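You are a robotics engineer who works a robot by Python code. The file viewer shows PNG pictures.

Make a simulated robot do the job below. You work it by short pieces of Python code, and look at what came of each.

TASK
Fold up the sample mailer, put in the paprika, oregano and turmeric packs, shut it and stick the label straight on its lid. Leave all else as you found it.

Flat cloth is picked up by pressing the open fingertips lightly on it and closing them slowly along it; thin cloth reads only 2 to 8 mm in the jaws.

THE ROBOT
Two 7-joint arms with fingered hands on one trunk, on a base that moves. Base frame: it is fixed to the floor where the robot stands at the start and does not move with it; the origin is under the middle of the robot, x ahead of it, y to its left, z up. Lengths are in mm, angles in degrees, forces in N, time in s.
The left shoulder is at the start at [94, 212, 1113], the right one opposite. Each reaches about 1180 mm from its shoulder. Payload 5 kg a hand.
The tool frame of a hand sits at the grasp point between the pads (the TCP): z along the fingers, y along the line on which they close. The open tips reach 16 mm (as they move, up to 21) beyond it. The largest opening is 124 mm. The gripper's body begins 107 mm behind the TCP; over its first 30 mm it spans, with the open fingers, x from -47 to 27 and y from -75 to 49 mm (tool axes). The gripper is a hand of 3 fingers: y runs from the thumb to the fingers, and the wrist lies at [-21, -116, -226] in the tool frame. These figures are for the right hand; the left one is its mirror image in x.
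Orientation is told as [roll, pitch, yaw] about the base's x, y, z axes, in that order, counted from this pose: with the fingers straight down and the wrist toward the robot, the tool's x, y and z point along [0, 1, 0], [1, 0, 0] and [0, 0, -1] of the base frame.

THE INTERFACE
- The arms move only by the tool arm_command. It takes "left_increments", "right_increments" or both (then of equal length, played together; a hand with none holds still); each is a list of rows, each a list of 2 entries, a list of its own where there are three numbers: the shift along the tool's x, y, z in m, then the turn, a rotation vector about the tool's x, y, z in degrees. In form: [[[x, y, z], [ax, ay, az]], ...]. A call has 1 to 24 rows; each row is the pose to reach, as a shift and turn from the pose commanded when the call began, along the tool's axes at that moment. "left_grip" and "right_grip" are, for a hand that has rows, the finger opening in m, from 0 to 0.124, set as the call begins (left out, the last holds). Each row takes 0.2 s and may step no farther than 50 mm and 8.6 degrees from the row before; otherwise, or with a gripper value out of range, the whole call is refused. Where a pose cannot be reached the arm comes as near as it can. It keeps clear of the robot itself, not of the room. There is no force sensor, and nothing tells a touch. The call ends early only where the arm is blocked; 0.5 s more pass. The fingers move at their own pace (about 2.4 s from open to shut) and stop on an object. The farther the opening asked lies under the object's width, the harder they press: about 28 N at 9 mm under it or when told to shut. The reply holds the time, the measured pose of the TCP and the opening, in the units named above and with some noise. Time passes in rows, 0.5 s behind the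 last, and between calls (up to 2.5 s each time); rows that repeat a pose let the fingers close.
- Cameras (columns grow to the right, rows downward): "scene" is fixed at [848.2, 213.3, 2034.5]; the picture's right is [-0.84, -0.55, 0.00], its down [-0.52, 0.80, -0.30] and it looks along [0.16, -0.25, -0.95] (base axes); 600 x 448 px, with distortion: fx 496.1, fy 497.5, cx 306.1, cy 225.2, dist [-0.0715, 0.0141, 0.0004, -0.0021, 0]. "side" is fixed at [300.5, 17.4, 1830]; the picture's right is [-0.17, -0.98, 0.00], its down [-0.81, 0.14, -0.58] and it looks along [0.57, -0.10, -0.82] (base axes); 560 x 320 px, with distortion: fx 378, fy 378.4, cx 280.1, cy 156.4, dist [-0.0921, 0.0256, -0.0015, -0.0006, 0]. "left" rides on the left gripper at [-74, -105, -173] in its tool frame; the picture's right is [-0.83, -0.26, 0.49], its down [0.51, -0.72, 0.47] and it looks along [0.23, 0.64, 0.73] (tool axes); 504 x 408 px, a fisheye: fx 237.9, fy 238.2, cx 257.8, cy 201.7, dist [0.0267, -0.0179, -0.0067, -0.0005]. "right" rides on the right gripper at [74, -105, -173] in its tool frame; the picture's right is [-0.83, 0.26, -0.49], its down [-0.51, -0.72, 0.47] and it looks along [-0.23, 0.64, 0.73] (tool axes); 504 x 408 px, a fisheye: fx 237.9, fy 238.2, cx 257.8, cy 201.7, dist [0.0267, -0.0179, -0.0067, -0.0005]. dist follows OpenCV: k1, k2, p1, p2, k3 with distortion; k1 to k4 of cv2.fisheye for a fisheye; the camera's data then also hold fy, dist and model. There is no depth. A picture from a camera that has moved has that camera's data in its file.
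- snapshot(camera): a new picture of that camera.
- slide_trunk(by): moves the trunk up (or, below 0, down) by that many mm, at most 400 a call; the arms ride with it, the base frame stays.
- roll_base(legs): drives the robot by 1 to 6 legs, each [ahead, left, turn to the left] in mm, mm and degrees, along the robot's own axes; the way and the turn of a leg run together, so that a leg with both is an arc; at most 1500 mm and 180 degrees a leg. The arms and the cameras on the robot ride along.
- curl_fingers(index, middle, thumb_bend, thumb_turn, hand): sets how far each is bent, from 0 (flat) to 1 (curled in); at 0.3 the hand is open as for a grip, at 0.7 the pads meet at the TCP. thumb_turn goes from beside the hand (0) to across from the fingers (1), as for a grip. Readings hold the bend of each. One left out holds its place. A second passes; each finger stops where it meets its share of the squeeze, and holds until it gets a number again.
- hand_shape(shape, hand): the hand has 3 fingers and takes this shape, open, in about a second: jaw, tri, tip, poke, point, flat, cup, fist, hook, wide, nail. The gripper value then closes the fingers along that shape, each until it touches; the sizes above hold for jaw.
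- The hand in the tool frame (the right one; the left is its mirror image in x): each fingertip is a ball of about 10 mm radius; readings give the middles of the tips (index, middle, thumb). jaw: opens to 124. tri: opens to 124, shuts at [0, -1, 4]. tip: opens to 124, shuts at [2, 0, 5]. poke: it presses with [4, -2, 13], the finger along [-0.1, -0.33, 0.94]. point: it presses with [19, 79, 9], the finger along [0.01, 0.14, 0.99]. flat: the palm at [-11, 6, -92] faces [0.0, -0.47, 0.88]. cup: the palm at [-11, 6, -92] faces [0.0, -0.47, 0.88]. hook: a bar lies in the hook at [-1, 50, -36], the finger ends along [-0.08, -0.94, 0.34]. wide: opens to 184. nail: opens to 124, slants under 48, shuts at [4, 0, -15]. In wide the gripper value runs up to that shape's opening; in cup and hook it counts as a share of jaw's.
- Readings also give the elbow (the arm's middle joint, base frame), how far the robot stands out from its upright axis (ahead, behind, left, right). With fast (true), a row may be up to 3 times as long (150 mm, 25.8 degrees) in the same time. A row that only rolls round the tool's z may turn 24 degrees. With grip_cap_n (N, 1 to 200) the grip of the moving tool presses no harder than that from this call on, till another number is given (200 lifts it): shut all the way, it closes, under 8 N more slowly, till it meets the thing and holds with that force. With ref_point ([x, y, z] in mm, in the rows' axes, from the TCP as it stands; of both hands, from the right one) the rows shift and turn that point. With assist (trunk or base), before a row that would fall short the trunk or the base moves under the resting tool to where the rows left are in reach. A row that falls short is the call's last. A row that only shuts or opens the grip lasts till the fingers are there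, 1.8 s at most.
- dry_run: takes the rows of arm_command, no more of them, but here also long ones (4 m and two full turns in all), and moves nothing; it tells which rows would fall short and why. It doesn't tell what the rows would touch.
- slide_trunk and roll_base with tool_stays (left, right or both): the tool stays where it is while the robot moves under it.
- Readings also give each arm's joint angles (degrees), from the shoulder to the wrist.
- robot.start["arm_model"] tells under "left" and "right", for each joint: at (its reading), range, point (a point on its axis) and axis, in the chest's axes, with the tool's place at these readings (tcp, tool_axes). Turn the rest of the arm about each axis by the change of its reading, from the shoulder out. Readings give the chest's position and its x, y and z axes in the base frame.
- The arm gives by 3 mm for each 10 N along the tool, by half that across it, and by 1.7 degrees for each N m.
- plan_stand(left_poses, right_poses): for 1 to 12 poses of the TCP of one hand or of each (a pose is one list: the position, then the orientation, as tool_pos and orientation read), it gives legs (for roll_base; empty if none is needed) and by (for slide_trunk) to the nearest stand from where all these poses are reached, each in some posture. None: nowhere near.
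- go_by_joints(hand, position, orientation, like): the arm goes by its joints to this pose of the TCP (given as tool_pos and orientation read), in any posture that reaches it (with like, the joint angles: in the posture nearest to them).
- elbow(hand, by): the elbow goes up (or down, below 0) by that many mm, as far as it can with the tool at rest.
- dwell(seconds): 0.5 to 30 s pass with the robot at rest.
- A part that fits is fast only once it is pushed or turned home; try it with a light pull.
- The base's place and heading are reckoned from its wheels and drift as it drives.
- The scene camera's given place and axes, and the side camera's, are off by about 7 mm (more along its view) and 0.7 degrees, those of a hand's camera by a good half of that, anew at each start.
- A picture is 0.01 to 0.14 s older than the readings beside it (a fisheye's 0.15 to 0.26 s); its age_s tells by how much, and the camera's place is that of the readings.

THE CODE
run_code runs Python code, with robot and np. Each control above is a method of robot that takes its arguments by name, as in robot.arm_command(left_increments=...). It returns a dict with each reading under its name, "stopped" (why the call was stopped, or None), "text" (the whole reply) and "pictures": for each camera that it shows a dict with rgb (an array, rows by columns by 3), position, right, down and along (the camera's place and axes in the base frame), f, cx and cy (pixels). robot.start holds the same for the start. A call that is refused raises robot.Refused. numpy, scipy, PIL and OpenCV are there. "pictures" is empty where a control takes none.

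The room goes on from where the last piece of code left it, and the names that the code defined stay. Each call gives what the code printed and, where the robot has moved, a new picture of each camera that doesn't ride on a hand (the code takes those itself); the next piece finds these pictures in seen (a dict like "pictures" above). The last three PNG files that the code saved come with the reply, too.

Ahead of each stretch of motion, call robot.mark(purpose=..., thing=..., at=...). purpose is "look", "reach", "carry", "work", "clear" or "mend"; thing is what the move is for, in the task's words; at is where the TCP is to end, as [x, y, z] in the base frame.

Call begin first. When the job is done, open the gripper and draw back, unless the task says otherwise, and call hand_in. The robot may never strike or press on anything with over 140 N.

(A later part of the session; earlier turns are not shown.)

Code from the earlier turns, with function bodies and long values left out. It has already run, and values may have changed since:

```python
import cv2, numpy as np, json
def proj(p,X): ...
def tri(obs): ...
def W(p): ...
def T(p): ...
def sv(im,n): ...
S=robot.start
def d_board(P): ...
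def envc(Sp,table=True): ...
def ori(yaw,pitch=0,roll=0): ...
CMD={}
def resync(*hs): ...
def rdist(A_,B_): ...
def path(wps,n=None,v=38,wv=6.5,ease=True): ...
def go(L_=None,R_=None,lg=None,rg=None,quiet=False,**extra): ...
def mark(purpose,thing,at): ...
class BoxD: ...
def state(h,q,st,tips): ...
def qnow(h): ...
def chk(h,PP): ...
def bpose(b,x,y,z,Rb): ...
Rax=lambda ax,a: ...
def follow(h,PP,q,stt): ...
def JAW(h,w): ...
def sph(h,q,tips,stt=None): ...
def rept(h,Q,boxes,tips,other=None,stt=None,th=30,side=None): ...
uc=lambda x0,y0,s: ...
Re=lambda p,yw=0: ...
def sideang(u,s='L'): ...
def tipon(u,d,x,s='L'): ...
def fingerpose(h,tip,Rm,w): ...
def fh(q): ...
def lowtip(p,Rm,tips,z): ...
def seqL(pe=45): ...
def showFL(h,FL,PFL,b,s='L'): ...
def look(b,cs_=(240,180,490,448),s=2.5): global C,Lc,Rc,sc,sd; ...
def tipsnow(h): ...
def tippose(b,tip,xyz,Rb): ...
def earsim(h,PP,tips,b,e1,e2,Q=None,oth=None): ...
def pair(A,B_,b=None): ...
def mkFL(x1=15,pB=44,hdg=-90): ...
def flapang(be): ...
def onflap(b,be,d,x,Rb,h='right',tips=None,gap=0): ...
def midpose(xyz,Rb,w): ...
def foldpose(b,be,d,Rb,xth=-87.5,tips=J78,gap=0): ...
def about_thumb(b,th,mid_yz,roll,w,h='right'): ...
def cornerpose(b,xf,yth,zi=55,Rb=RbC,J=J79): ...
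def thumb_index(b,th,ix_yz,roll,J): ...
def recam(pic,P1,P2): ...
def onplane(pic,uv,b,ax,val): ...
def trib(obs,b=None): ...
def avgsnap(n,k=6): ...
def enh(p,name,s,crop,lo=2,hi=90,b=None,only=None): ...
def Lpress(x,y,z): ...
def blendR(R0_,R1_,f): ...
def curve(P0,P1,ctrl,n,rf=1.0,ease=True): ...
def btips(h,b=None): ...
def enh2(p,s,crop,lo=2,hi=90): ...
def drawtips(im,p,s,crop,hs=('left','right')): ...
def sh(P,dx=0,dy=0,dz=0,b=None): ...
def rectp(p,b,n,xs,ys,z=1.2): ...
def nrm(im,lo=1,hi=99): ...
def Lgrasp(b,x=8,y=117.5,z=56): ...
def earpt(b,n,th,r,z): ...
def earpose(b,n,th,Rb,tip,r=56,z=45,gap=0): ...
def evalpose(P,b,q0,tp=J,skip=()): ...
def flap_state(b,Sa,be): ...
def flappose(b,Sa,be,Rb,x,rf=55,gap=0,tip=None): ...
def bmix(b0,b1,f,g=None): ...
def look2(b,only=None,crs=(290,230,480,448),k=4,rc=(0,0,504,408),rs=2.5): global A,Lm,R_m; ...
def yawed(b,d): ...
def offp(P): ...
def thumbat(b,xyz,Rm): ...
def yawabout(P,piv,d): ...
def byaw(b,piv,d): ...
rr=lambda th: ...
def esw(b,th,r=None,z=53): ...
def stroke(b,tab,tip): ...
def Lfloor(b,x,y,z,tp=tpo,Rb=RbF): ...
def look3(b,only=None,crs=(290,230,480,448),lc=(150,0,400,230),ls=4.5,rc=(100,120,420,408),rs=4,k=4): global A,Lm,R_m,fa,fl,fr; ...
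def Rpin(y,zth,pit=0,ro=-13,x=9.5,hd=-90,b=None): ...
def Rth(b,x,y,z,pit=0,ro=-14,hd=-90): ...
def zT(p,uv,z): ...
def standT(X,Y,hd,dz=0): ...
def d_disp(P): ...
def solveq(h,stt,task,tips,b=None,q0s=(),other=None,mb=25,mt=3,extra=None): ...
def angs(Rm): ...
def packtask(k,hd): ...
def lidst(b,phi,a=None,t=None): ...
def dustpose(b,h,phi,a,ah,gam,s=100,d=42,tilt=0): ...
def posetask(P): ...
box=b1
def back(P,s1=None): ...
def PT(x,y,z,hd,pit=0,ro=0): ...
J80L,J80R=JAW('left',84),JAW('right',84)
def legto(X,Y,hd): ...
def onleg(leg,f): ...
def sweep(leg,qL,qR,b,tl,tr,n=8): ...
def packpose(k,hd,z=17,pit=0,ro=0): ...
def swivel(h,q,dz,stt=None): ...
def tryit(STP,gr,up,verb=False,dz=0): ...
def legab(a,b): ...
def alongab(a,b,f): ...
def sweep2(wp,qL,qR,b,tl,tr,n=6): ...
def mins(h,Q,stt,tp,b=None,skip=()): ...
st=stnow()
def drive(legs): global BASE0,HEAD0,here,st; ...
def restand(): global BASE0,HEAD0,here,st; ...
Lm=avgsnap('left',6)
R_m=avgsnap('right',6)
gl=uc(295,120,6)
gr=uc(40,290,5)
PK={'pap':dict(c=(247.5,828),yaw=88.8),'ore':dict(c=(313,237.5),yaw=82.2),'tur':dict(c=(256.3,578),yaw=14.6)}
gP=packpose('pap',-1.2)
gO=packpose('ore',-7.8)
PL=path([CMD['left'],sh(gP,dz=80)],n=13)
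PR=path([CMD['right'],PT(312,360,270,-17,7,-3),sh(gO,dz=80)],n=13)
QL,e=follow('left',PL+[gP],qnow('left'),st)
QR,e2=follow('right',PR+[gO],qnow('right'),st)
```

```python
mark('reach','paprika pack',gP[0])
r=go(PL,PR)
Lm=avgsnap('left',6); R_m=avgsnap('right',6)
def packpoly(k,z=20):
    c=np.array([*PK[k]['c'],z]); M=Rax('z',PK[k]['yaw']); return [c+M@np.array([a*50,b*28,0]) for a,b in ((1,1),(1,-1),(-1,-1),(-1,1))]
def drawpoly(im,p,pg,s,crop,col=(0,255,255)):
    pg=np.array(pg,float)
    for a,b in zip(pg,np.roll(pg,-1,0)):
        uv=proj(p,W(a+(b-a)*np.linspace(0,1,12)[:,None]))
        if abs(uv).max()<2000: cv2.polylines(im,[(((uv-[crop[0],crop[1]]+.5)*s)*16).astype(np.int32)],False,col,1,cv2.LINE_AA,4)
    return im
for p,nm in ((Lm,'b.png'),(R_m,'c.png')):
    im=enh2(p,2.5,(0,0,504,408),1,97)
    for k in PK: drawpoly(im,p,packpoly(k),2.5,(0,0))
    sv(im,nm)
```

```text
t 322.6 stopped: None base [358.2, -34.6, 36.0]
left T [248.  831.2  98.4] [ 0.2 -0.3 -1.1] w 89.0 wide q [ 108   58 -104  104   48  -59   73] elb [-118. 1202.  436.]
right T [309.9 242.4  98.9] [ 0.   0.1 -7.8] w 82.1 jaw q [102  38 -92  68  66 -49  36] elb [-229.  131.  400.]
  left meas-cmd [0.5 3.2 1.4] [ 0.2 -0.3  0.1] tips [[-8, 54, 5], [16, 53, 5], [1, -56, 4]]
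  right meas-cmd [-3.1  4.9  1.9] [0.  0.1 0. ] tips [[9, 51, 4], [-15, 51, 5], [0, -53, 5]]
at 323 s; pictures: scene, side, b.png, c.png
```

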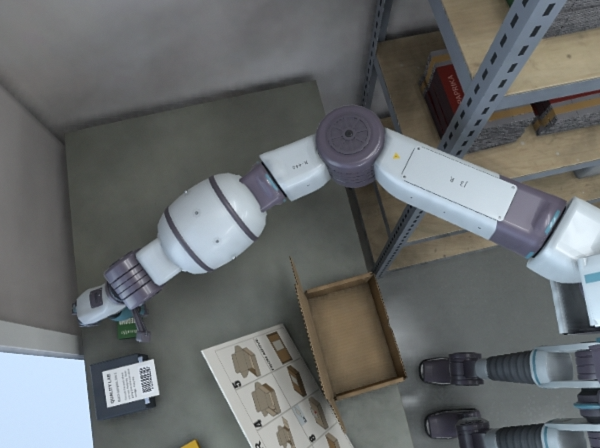

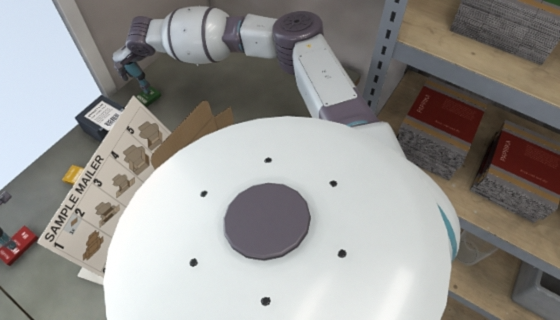

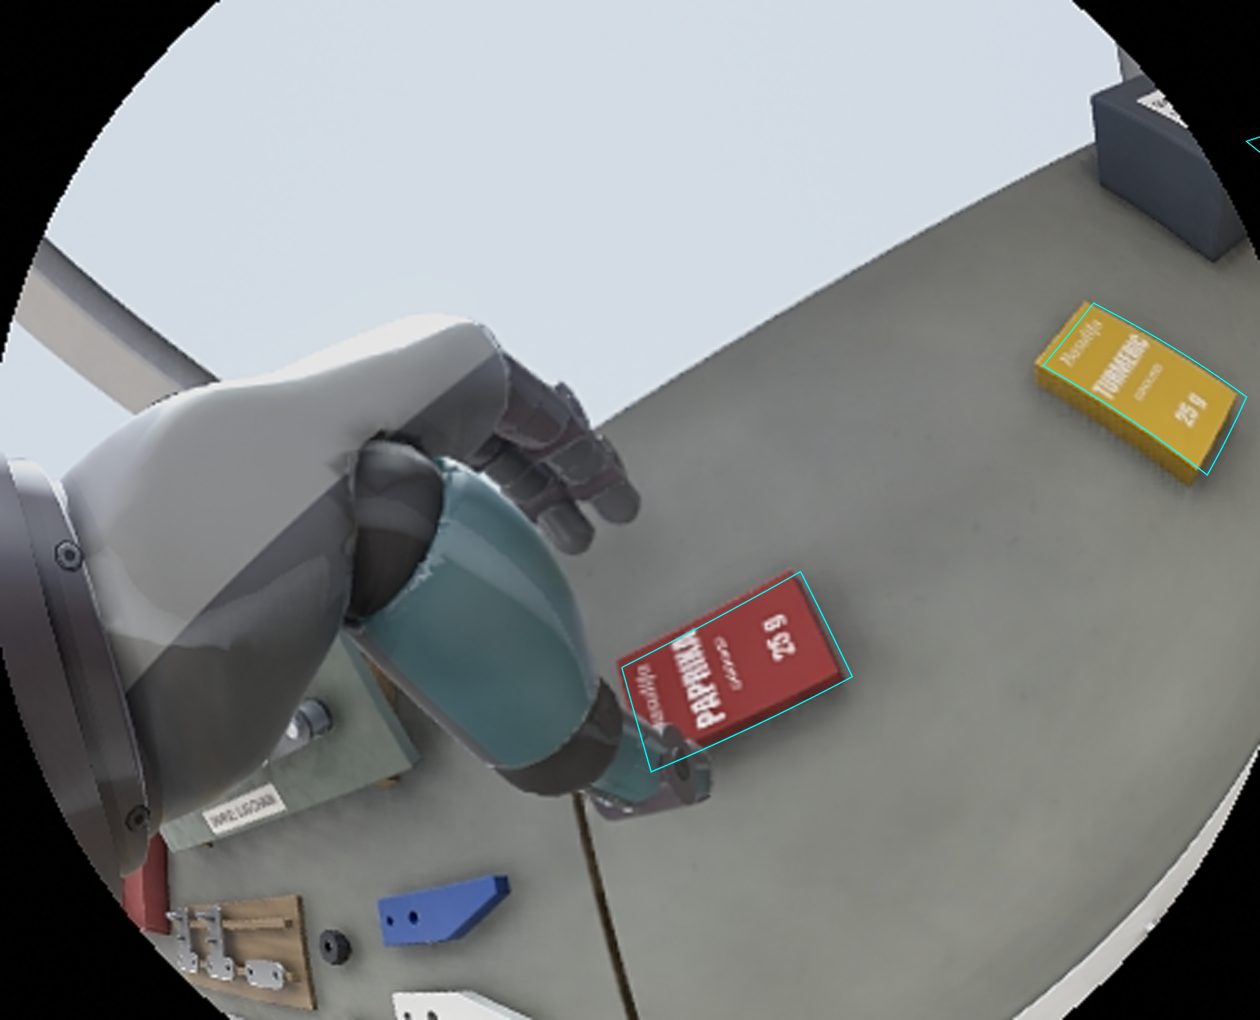

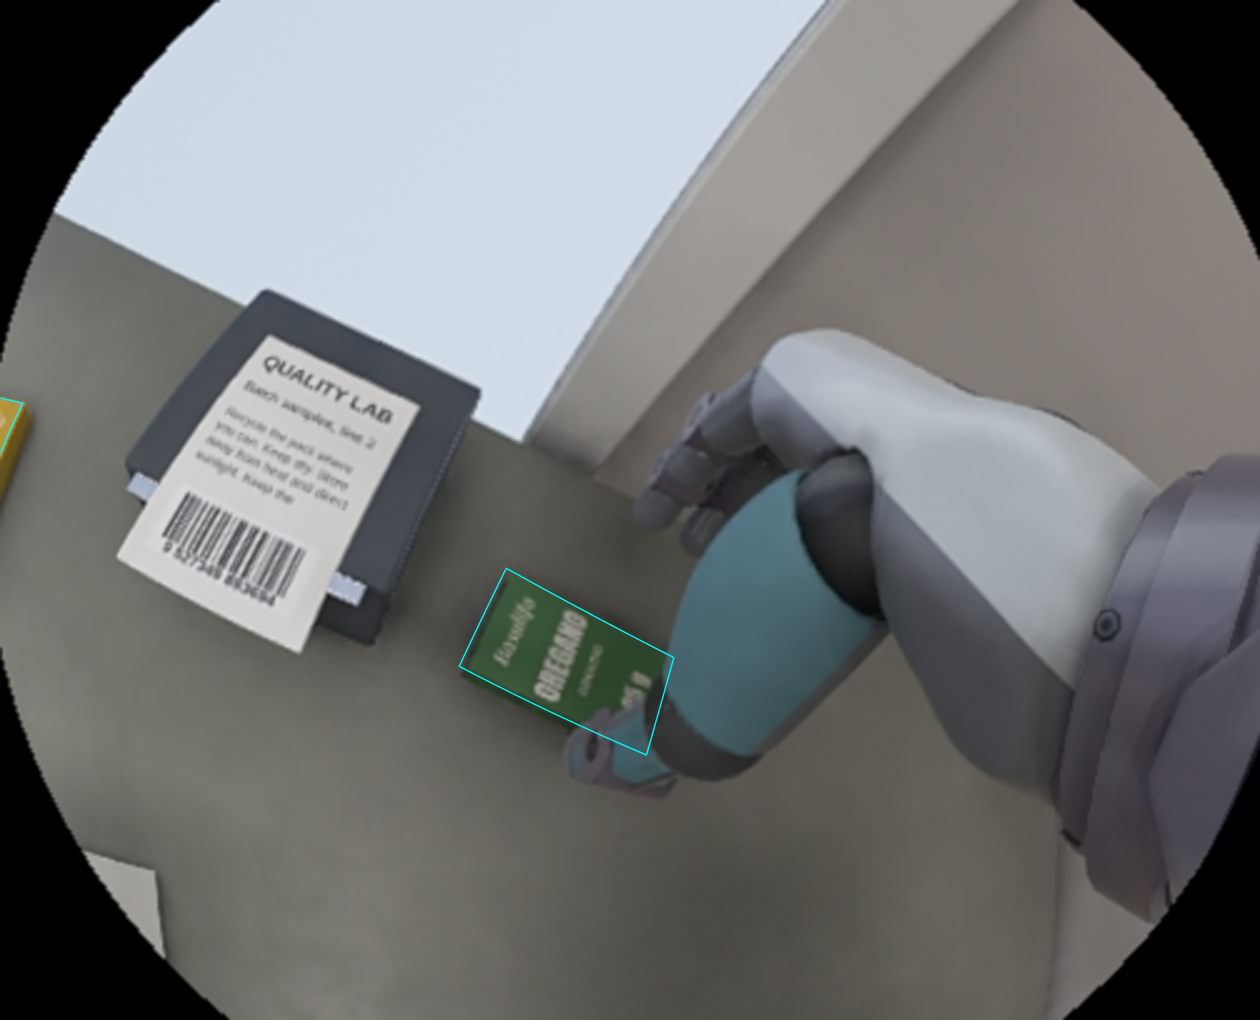

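```python
f25=uc(0,0,2.5); Rlab1=R_m
c=np.array([zT(Lm,f25(*uv),20)[0] for uv in [(791,570),(838,672),(617,660)]]); print(c.round(1)); PK['pap']['c']=tuple(((c[1]+c[2])/2)[:2])
c=np.array([zT(R_m,f25(*uv),20)[0] for uv in [(510,574),(468,668)]]); print(c.round(1)); m=c.mean(0)+Rax('z',82.2)@[-50,0,0]; PK['ore']['c']=tuple(m[:2])
c=np.array([zT(Lm,f25(*uv),20)[0] for uv in [(1086,302),(1035,361),(1197,467),(1236,393)]]); print(c.round(1)); print(PK)
resync(); offL=np.zeros(3); offR=np.zeros(3)
gP=packpose('pap',-1.2,z=17.5); gO=packpose('ore',-7.8,z=17.5)
PL=path([CMD['left'],gP],n=5); PR=path([CMD['right'],gO],n=5)
r=go(PL,PR)
r=go([gP],[gO],lg=0,rg=0,grip_cap_n=12)
Lm=avgsnap('left',4); R_m=avgsnap('right',8); Rlab2=R_m
sv(enh2(Lm,2.5,(0,0,504,408),1,97),'b.png'); sv(enh2(R_m,2.5,(0,0,504,408),1,97),'c.png')
```

```text
[[277.1 780.8  20. ]
 [222.8 782.9  20. ]
 [280.9 878.5  20. ]]
[[345.1 280.   20. ]
 [292.5 286.2  20. ]]
[[314.2 566.5  20. ]
 [301.9 619.   20. ]
 [206.4 594.   20. ]
 [219.7 542.   20. ]]
{'pap': {'c': (np.float64(251.85625615082168), np.float64(830.6887765395384)), 'yaw': 88.8}, 'ore': {'c': (np.float64(311.97442734614225), np.float64(233.56136624919964)), 'yaw': 82.2}, 'tur': {'c': (256.3, 578), 'yaw': 14.6}}
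t 324.1 stopped: None base [358.2, -34.5, 36.0]
left T [251.8 830.1  15.6] [-0.3  0.1 -1.4] w 89.0 wide q [ 102   55 -106   99   43  -54   76] elb [-109. 1186.  407.]
right T [312.  231.6  16.1] [ 0.  -0.1 -7.8] w 82.1 jaw q [ 96  36 -93  62  64 -42  35] elb [-224.  145.  357.]
  left meas-cmd [-0.  -0.6 -1.9] [-0.3  0.1 -0.2] tips [[-8, 54, 5], [16, 53, 5], [1, -56, 4]]
  right meas-cmd [ 0.  -2.  -1.4] [-0.  -0.1  0. ] tips [[9, 51, 4], [-15, 51, 5], [0, -53, 5]]
t 326.5 stopped: None base [358.2, -34.6, 36.0]
left T [251.7 830.1  15.3] [-0.3  0.  -1.4] w 49.6 wide q [ 102   55 -106   99   43  -54   76] elb [-109. 1186.  407.]
right T [311.9 231.4  16.1] [-0.1 -0.2 -7.8] w 48.5 jaw q [ 96  36 -93  62  64 -42  36] elb [-228.  144.  359.]
  left meas-cmd [-0.2 -0.6 -2.2] [-0.3  0.  -0.2] tips [[-8, 32, 5], [15, 32, 5], [-1, -40, 2]]
  right meas-cmd [-0.1 -2.2 -1.4] [-0.1 -0.2  0. ] tips [[8, 32, 5], [-15, 33, 6], [0, -38, 4]]
at 326 s; pictures: scene, side, b.png, c.png
```

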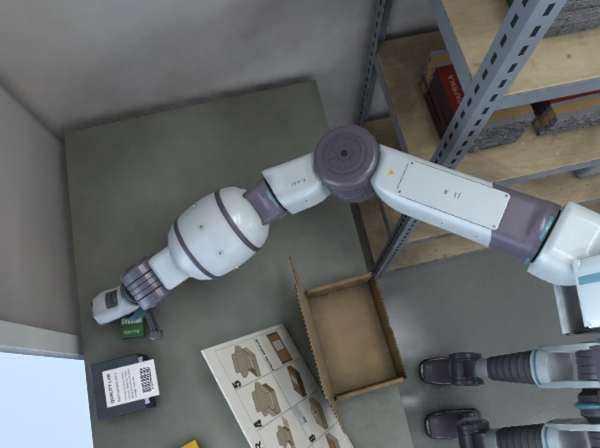

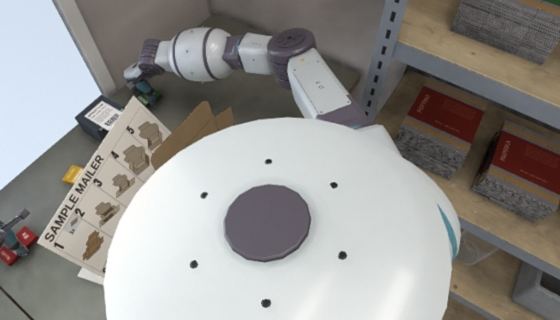

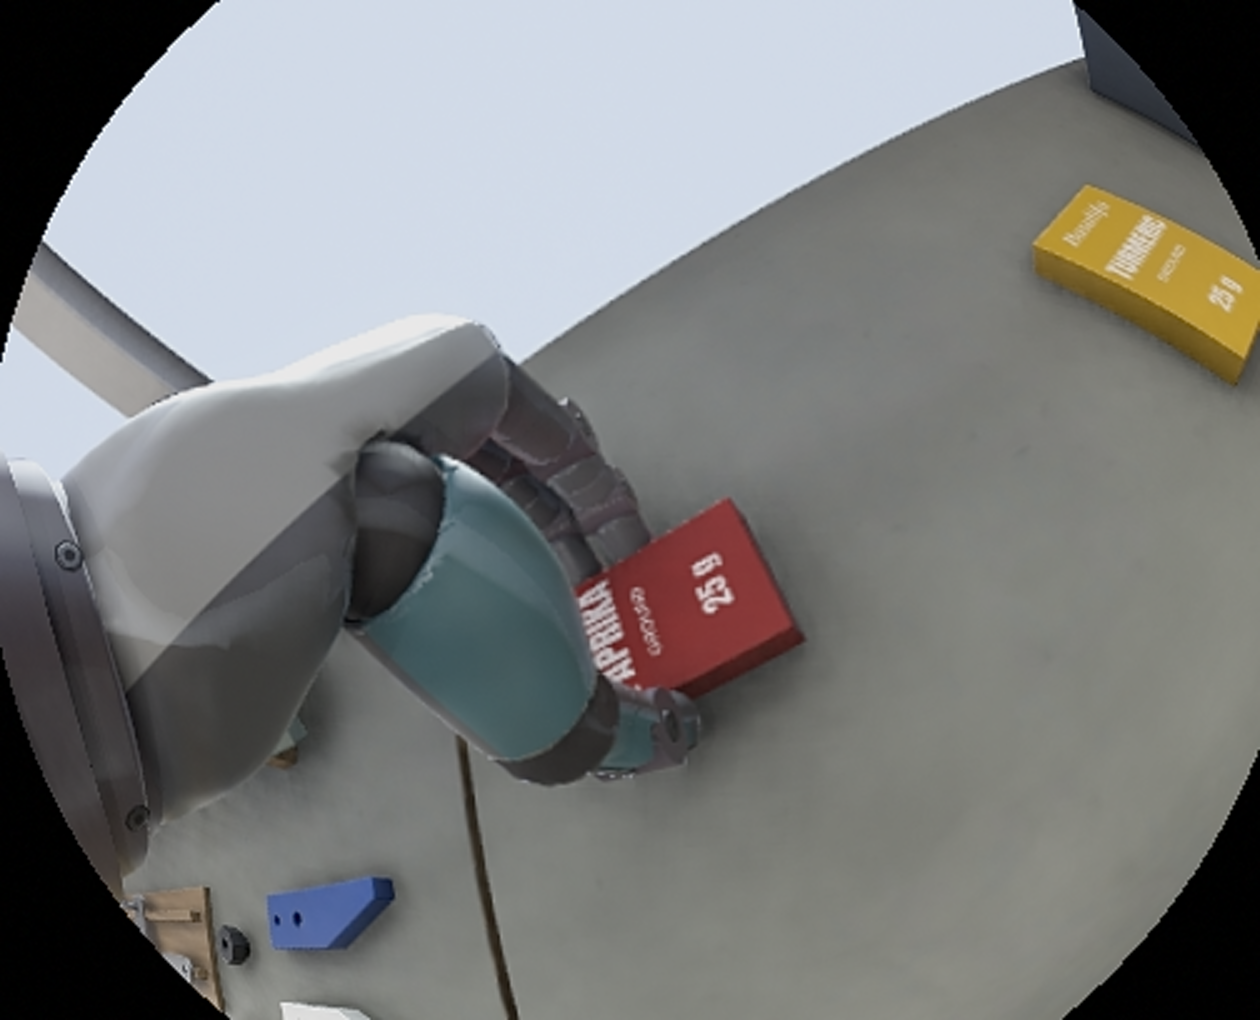

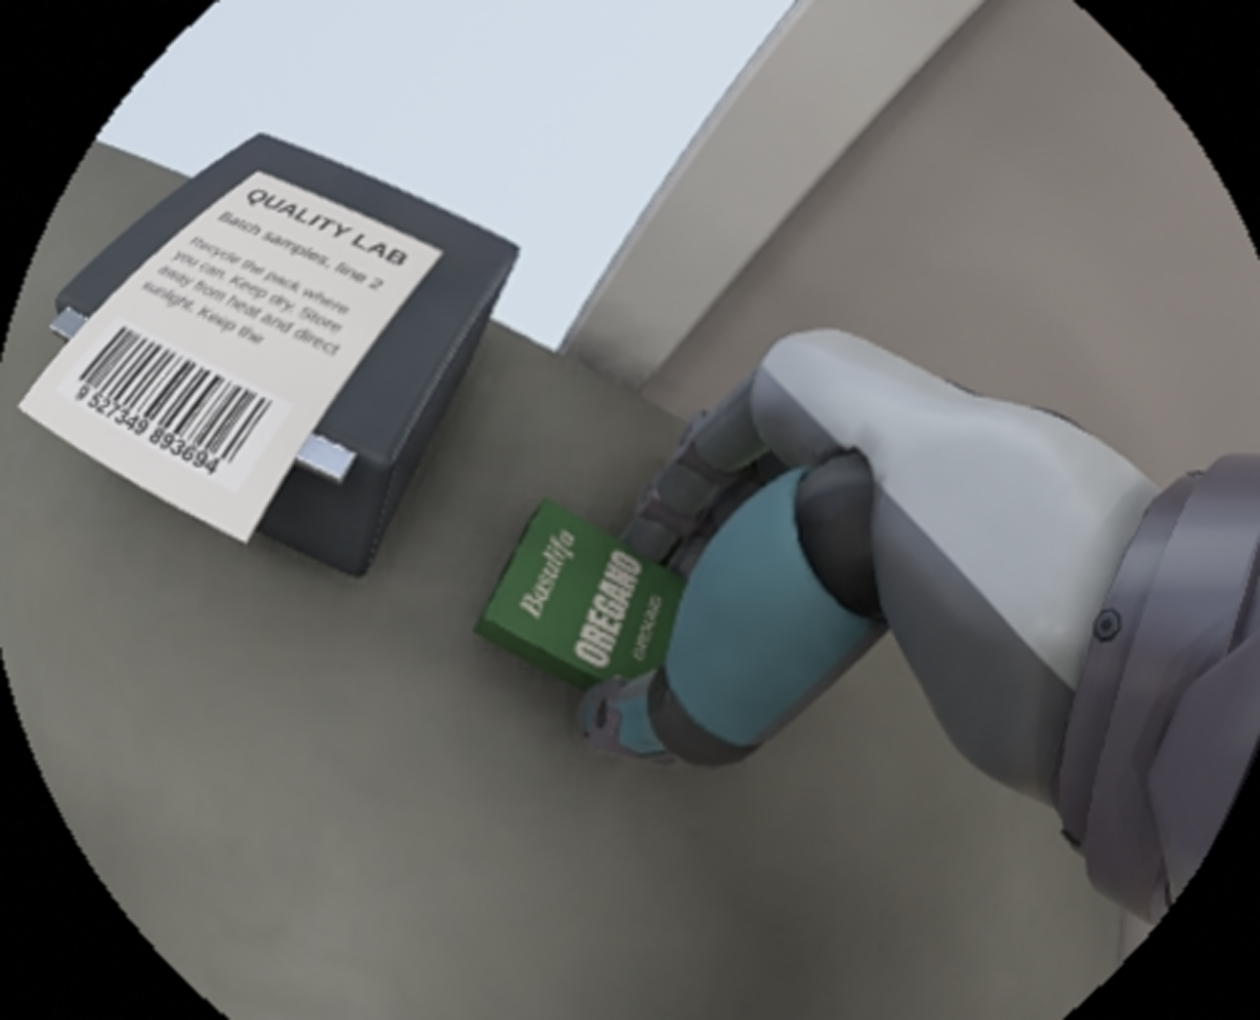

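```python
J55L=np.array(S['left_fingertips']); J55R=np.array(S['right_fingertips'])
def packS(P,dy=-4):
    return np.array([[*(P[0]+P[1]@np.array([a*46,dy+b*24,z])),4] for a in (-1,0,1) for b in (-1,1) for z in (-1,12)])
def packmins(PP,b=None):
    bd=BoxD(b or box); m=np.array([[envc(packS(P))['board'],bd.d(packS(P))[1:].min(),(d_disp(packS(P)[:,:3])-4).min()] for P in PP]); return m.round().astype(int).T.tolist()
oR=sph('right',qnow('right'),J55R)
plL=bpose(box,2,40,19,ori(-90,0,-3))
up=bpose(box,-10,44,135,ori(-90,2,-5))
wL=[CMD['left'],PT(248,822,150,-6),PT(150,720,325,-35,8,0),PT(-80,525,356,-75,8,-5),PT(-185,470,300,-88,5,-6),up]
PL=path(wL,n=24); print(chk('left',PL))
Qb,e=follow('left',PL+path([up,plL],n=4),qnow('left'),st); print(e)
rept('left',Qb,box,J55L,other=oR,th=35); print(packmins(PL))
p,Rm,H_,A_=state('left',Qb[-1],st,J55L); Sp=np.r_[H_,A_]; print((d_board(Sp[:,:3])-Sp[:,3]).round())
```

```text
(53, np.float64(6.6))
0.029006262823270592
0 [430, 409, 50] [105, 56, -105, 101, 45, -55, 74] table:35 | 
1 [429, 407, 81] [107, 57, -104, 103, 48, -56, 71]  | 
2 [428, 405, 113] [109, 58, -104, 104, 51, -58, 68]  | 
3 [426, 401, 144] [112, 58, -103, 105, 54, -59, 66]  | 
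4 [422, 395, 178] [114, 60, -102, 106, 57, -58, 61]  | 
5 [410, 382, 215] [117, 61, -101, 109, 60, -58, 56]  | 
6 [392, 363, 254] [119, 61, -100, 112, 63, -58, 52]  | 
7 [369, 339, 290] [122, 61, -98, 115, 66, -58, 48]  | 
8 [342, 313, 317] [123, 61, -97, 118, 68, -57, 45]  | 
9 [315, 287, 329] [124, 61, -96, 120, 70, -56, 42]  | 
10 [282, 257, 337] [124, 59, -95, 123, 72, -55, 39]  | 
11 [245, 223, 344] [125, 57, -95, 125, 74, -54, 38]  | 
12 [205, 188, 350] [126, 54, -94, 128, 75, -54, 37]  | 
13 [164, 154, 353] [126, 50, -93, 130, 76, -53, 36]  | 
14 [125, 125, 356] [126, 46, -92, 132, 77, -52, 35]  | 
15 [88, 101, 355] [127, 43, -91, 133, 78, -52, 34]  | 
16 [43, 78, 343] [126, 38, -92, 135, 76, -52, 37]  | 
17 [5, 60, 322] [125, 34, -92, 137, 72, -52, 40]  | 
18 [-9, 51, 298] [124, 32, -94, 137, 70, -51, 38]  | 
19 [-10, 48, 273] [122, 31, -96, 137, 67, -51, 39]  | 
20 [-10, 46, 243] [119, 30, -98, 137, 63, -51, 40]  | 
21 [-10, 45, 209] [116, 29, -100, 136, 59, -51, 40]  | 
22 [-10, 44, 173] [113, 29, -102, 135, 55, -50, 40]  | 
23 [-10, 44, 135] [109, 28, -105, 134, 50, -50, 40]  | 
24 [-7, 43, 111] [107, 28, -106, 132, 49, -49, 40]  | TL:31#26 IL:31#26
25 [-4, 42, 77] [105, 27, -108, 130, 46, -48, 39] board:42 | eFL:26#25 eBL:29#26 SL:23#25 TL:15#25 IL:15#25
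26 [-1, 41, 43] [102, 27, -109, 127, 44, -46, 38] board:22 table:28 | base:27#13 eFL:17#24 eBL:20#24 SL:15#23 TL:7#23 IL:7#23 dL:33#0
27 [2, 40, 19] [100, 26, -111, 125, 43, -45, 38] board:10 table:4 | base:2#13 lid:29#0 tuck:30#0 eFL:13#23 eBL:14#23 SL:14#23 TL:8#22 IL:6#23 dL:15#0
[[277, 260, 242, 224, 201, 172, 141, 111, 85, 63, 52, 59, 67, 80, 108, 139, 174, 198, 200, 188, 174, 158, 140, 121], [383, 374, 368, 362, 352, 334, 311, 286, 261, 231, 191, 147, 100, 57, 41, 44, 35, 44, 55, 53, 51, 49, 46, 43], [326, 324, 323, 323, 324, 325, 328, 335, 342, 345, 352, 359, 361, 371, 389, 410, 434, 453, 454, 442, 430, 419, 409, 402]]
[122. 131. 132. 132. 135. 138. 225. 207. 153. 144. 137. 131. 125. 120. 128. 120. 114. 107. 102.  98. 140. 126. 117. 109. 103.  97.  96. 135. 439. 390. 343. 292. 244. 200. 159. 127. 109.  63.  28.
  10.  18.  44.  79. 116.]
at 326 s; pictures: none, as the robot has not moved
```

```python
plL=bpose(box,5,40,19,ori(-83,0,-5)); up=bpose(box,-10,44,135,ori(-84,2,-6))
wL=[CMD['left'],PT(248,822,150,-6),PT(150,720,325,-35,8,0),PT(-80,525,356,-72,8,-5),PT(-185,470,300,-82,5,-6),up]
PL=path(wL,n=24,v=38,wv=9); print(chk('left',PL))
if chk('left',PL)[0]>49: PL=path(wL,n=24,v=38,wv=12,ease=False); print(chk('left',PL))
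Qb,e=follow('left',PL+path([up,plL],n=4),qnow('left'),st); print(mins('left',Qb,st,J55L)); print(np.min(packmins(PL),1))
mark('carry','paprika pack',plL[0])
r=go(PL,None)
look3(box,only=['SR','TR','F','B','base','TL','SL','lid','tuck','dR'],crs=(260,210,450,428),lc=(130,40,480,390),ls=3.4,rc=(100,140,420,408),rs=1,k=6)
```

```text
(53, np.float64(6.1))
(50, np.float64(5.3))
({'shelf': 321, 'board': 14, 'wall': 142, 'box': 2, 'disp': 348}, 'qmin', [100, 25, -111, 102, 35, -59, 39], 'qmax', [127, 61, -92, 138, 75, -51, 73])
[ 53  35 323]
Traceback (most recent call last):
  File "code314", line 7, in <module>
    r=go(PL,None)
  File "code19", line 68, in go
    r=upd(robot.arm_command(**kw))
          ~~~~~~~~~~~~~~~~~^^^^^^
Refused: row 24 steps farther than a row can; nothing moved
at 326 s; pictures: scene, side
```

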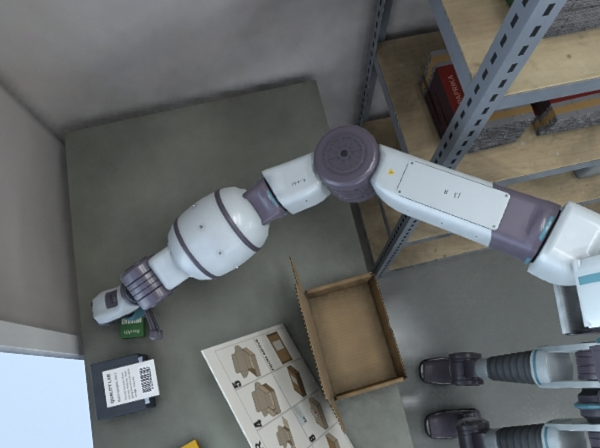

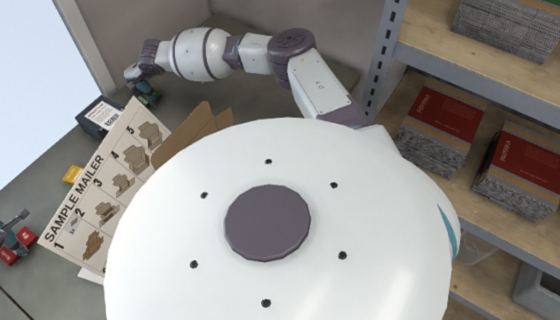

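```python
def spath(wps,n=None,v=44,wv=7.5,e0=0.45,e1=0.45):
    D=[wps[0]]+path(wps,n=400,ease=False)
    ds=np.array([max(np.linalg.norm(a[0]-b[0])/v,rdist(a[1],b[1])/wv) for a,b in zip(D,D[1:])]); s=np.r_[0,np.cumsum(ds)]
    if n is None: n=max(2,int(np.ceil(s[-1]+(1-e0)+(1-e1)+0.4)))
    w=np.ones(n); w[0]=e0; w[-1]=e1
    if n>4: w[1]=(1+e0)/2+.1 if e0<1 else 1; w[-2]=(1+e1)/2+.1 if e1<1 else 1
    t=np.cumsum(w)/w.sum()*s[-1]; out=[]
    for x in t:
        i=min(np.searchsorted(s,x),len(D)-1); f=np.clip((x-s[i-1])/max(s[i]-s[i-1],1e-9),0,1)
        out.append((D[i-1][0]+(D[i][0]-D[i-1][0])*f,D[i][1] if f>.5 else D[i-1][1]))
    out[-1]=wps[-1]; return out
up=bpose(box,-10,44,160,ori(-84,2,-6))
wL=[CMD['left'],PT(246,820,150,-6),PT(150,720,320,-35,8,0),PT(-80,525,354,-72,8,-5),PT(-185,470,300,-82,5,-6),up]
PL=spath(wL,n=24); print(chk('left',PL))
Qb,e=follow('left',PL,qnow('left'),st); print(mins('left',Qb,st,J55L)); print(np.min(packmins(PL),1))
if chk('left',PL)[0]<=49:
    r=go(PL,None)
    look3(box,only=['SR','TR','F','B','base','TL','SL','lid','tuck','dR'],crs=(260,210,450,428),lc=(130,40,480,390),ls=3.4,rc=(100,140,420,408),rs=1,k=6)
```

```text
(42, np.float64(6.5))
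({'shelf': 321, 'board': 57, 'wall': 142, 'box': 43, 'disp': 338}, 'qmin', [104, 27, -105, 100, 44, -59, 39], 'qmax', [127, 61, -92, 138, 75, -54, 75])
[ 48  35 322]
t 331.8 stopped: None base [358.1, -34.6, 36.0]
left T [-186.1  463.1  159.6] [  5.9  -2.1 -84. ] w 48.8 wide q [ 112   27 -104  136   49  -54   49] elb [ -3. 974. 463.]
right T [311.5 230.4  17.4] [-0.1 -0.2 -7.8] w 48.4 jaw q [ 97  36 -94  63  64 -42  36] elb [-227.  145.  362.]
  left meas-cmd [-0.4  0.5 -0.4] [-0.1  0.1 -0.1] tips [[-8, 30, 5], [15, 32, 5], [0, -40, 3]]
  right meas-cmd [-0.5 -3.2 -0.1] [-0.1 -0.2  0. ] tips [[8, 32, 5], [-15, 33, 6], [0, -38, 4]]
at 332 s; pictures: scene, side, a.png, b.png, c.png
```

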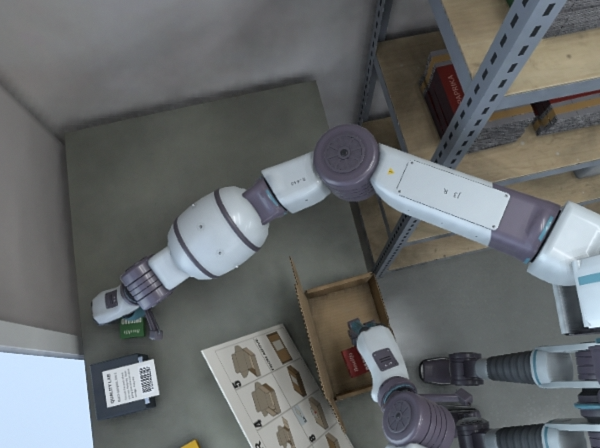

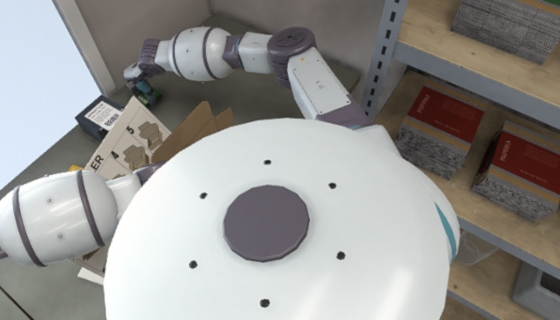

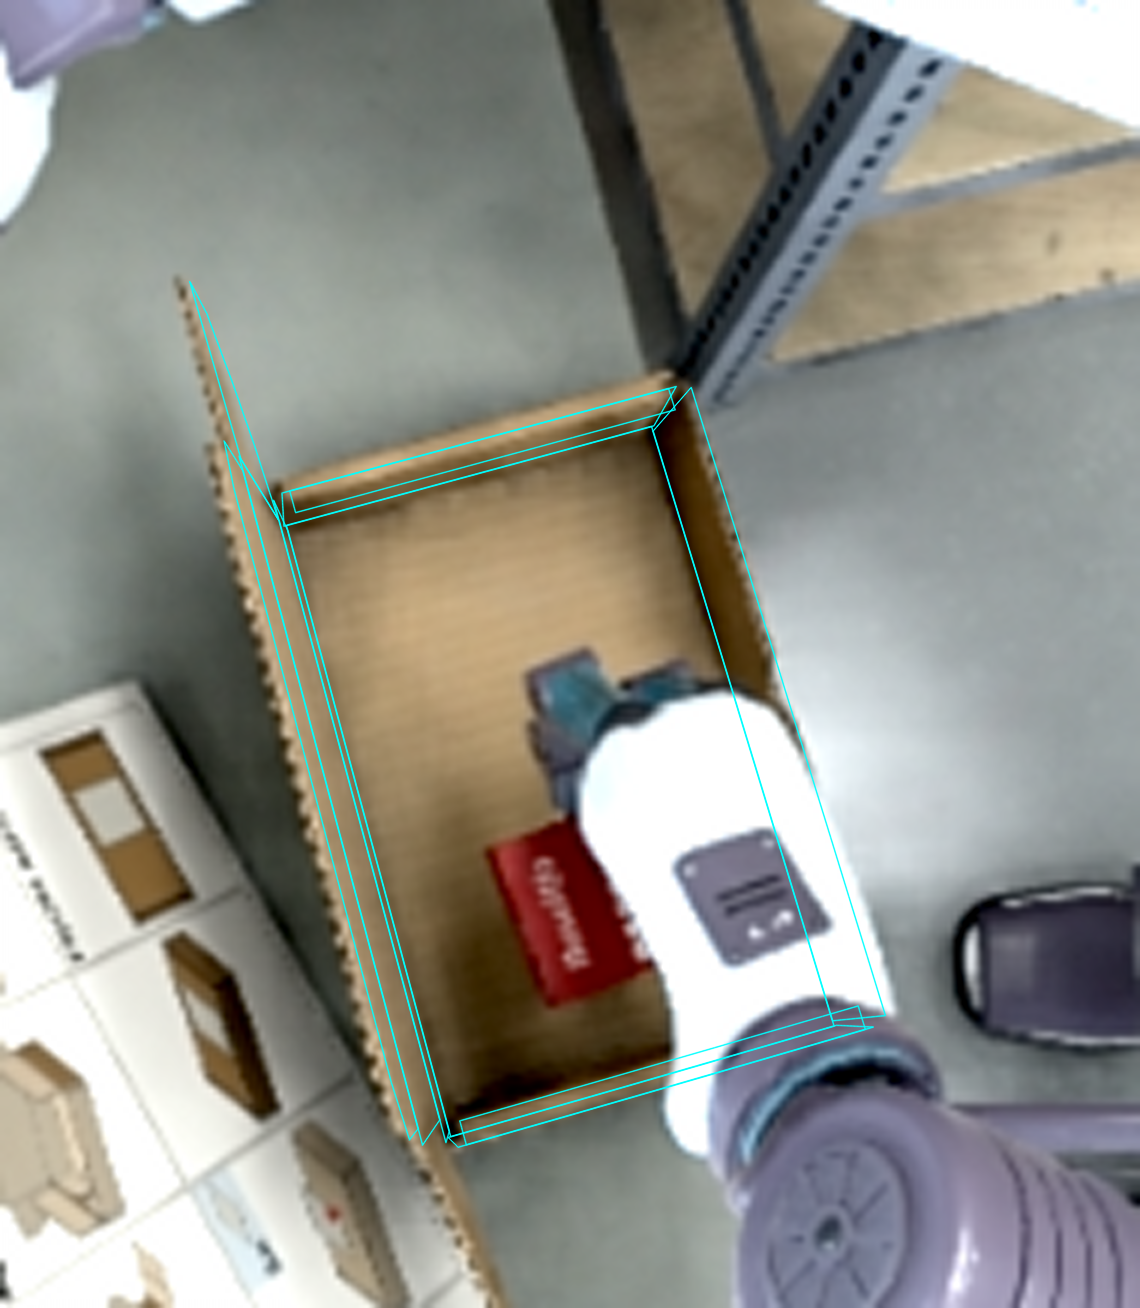

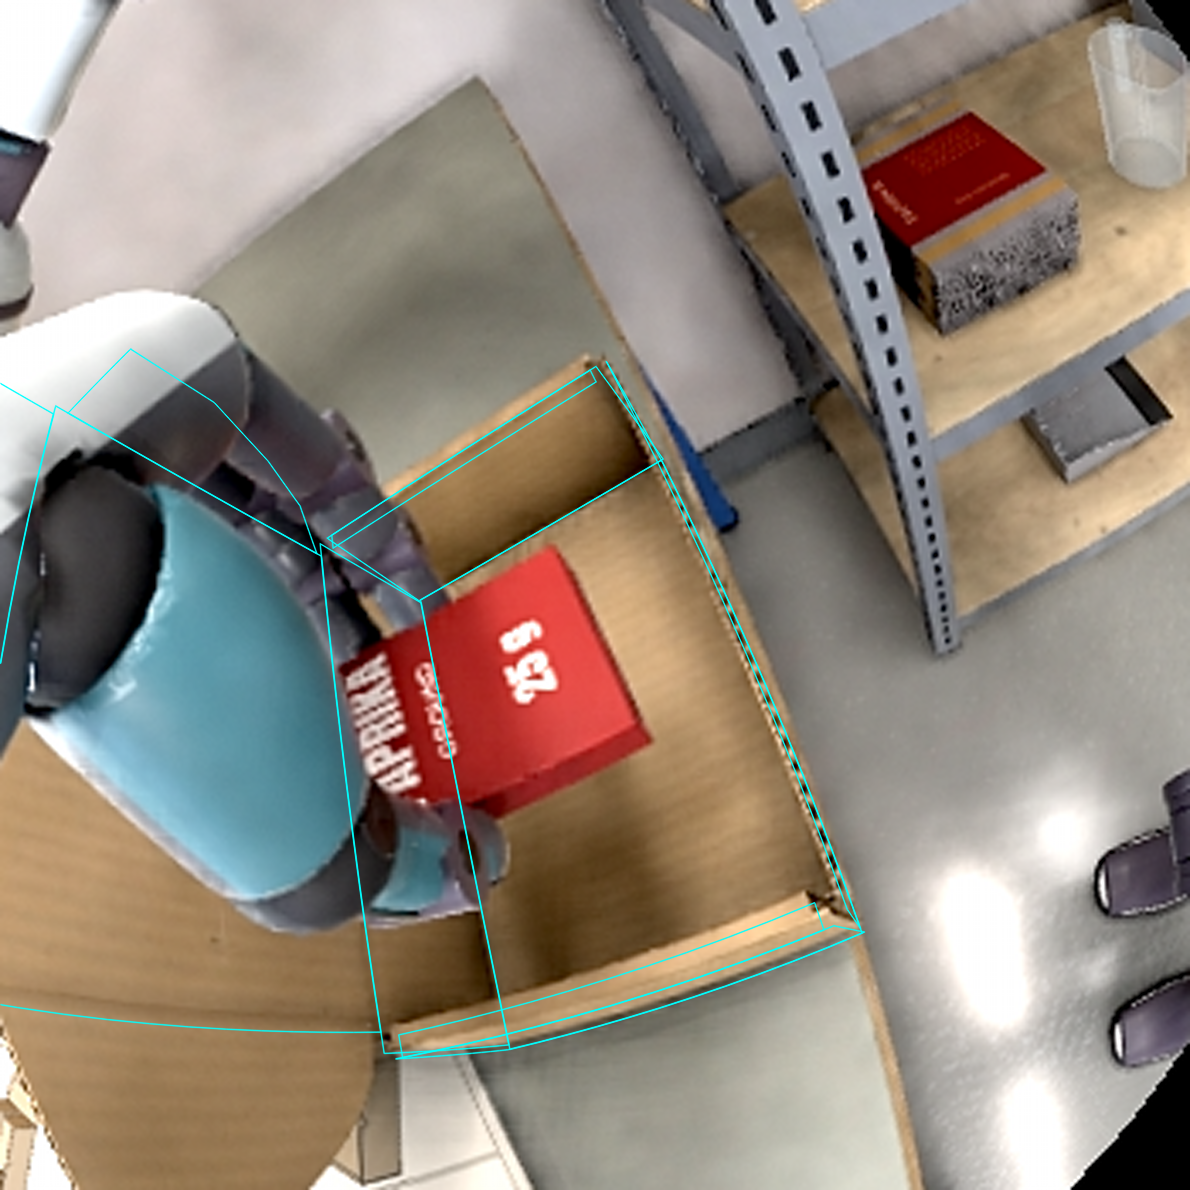

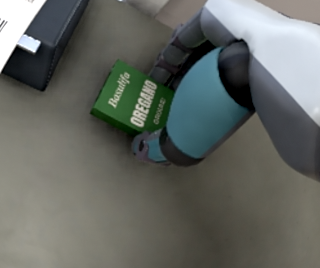

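```python
box=dict(box,c=(-174,416.5),SR=87)
plL=bpose(box,4,36,20.5,ori(-84,0,-5))
PL=spath([CMD['left'],bpose(box,-2,37,80,ori(-84,0,-5.5)),plL],n=7,e1=.3)
Qb,e=follow('left',PL,qnow('left'),st); rept('left',Qb[-3:],box,JAW('left',66),th=20); print(packmins(PL))
if mins('left',Qb,st,J55L)[0]['board']>8:
    r=go(PL,None)
    r=go([plL],None,lg=66)
look3(box,only=['SR','TR','F','B','base','TL','SL'],crs=(260,210,450,428),lc=(130,40,480,390),ls=3.4,rc=(100,140,420,408),rs=1,k=3)
```

```text
0 [1, 36, 48] [103, 25, -110, 128, 39, -52, 48] board:26 table:32 | TL:13#24 IL:13#24
1 [3, 36, 28] [101, 25, -111, 127, 37, -51, 48] board:16 table:13 | base:11#13 eFL:16#23 SL:18#23 TL:10#23 IL:9#23
2 [4, 36, 20] [101, 25, -111, 126, 36, -50, 48] board:12 table:5 | base:3#13 eFL:15#23 eBL:19#23 SL:17#23 TL:12#23 IL:9#23
[[129, 117, 102, 87, 72, 62, 59], [42, 37, 26, 27, 24, 20, 19], [401, 395, 390, 387, 384, 382, 381]]
t 333.7 stopped: None base [358.2, -34.6, 36.0]
left T [-172.5  455.    22.1] [  4.7   0.  -84.1] w 48.5 wide q [ 101   25 -111  127   37  -50   47] elb [ -8. 962. 370.]
right T [311.3 230.1  16.9] [-0.1 -0.2 -7.8] w 48.4 jaw q [ 97  36 -94  63  64 -42  36] elb [-227.  145.  362.]
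  left meas-cmd [-2.3  2.5  1.6] [-0.   0.3 -0.4] tips [[-7, 32, 4], [15, 32, 5], [0, -40, 3]]
  right meas-cmd [-0.6 -3.5 -0.6] [-0.1 -0.2  0. ] tips [[8, 32, 5], [-15, 33, 6], [0, -38, 4]]
t 335.1 stopped: None base [358.2, -34.6, 36.0]
left T [-172.6  455.    21.9] [  4.8   0.1 -84.1] w 66.3 wide q [ 101   25 -111  127   37  -50   47] elb [ -8. 960. 373.]
right T [311.2 230.9  17.9] [-0.1 -0.2 -7.9] w 48.4 jaw q [ 97  36 -94  63  64 -42  36] elb [-227.  145.  362.]
  left meas-cmd [-2.4  2.4  1.4] [ 0.1  0.2 -0.4] tips [[-8, 43, 5], [16, 43, 5], [0, -45, 4]]
  right meas-cmd [-0.7 -2.6  0.4] [-0.1 -0.2 -0.1] tips [[8, 32, 5], [-15, 33, 6], [0, -38, 4]]
at 335 s; pictures: scene, side, a.png, b.png, c.png
```

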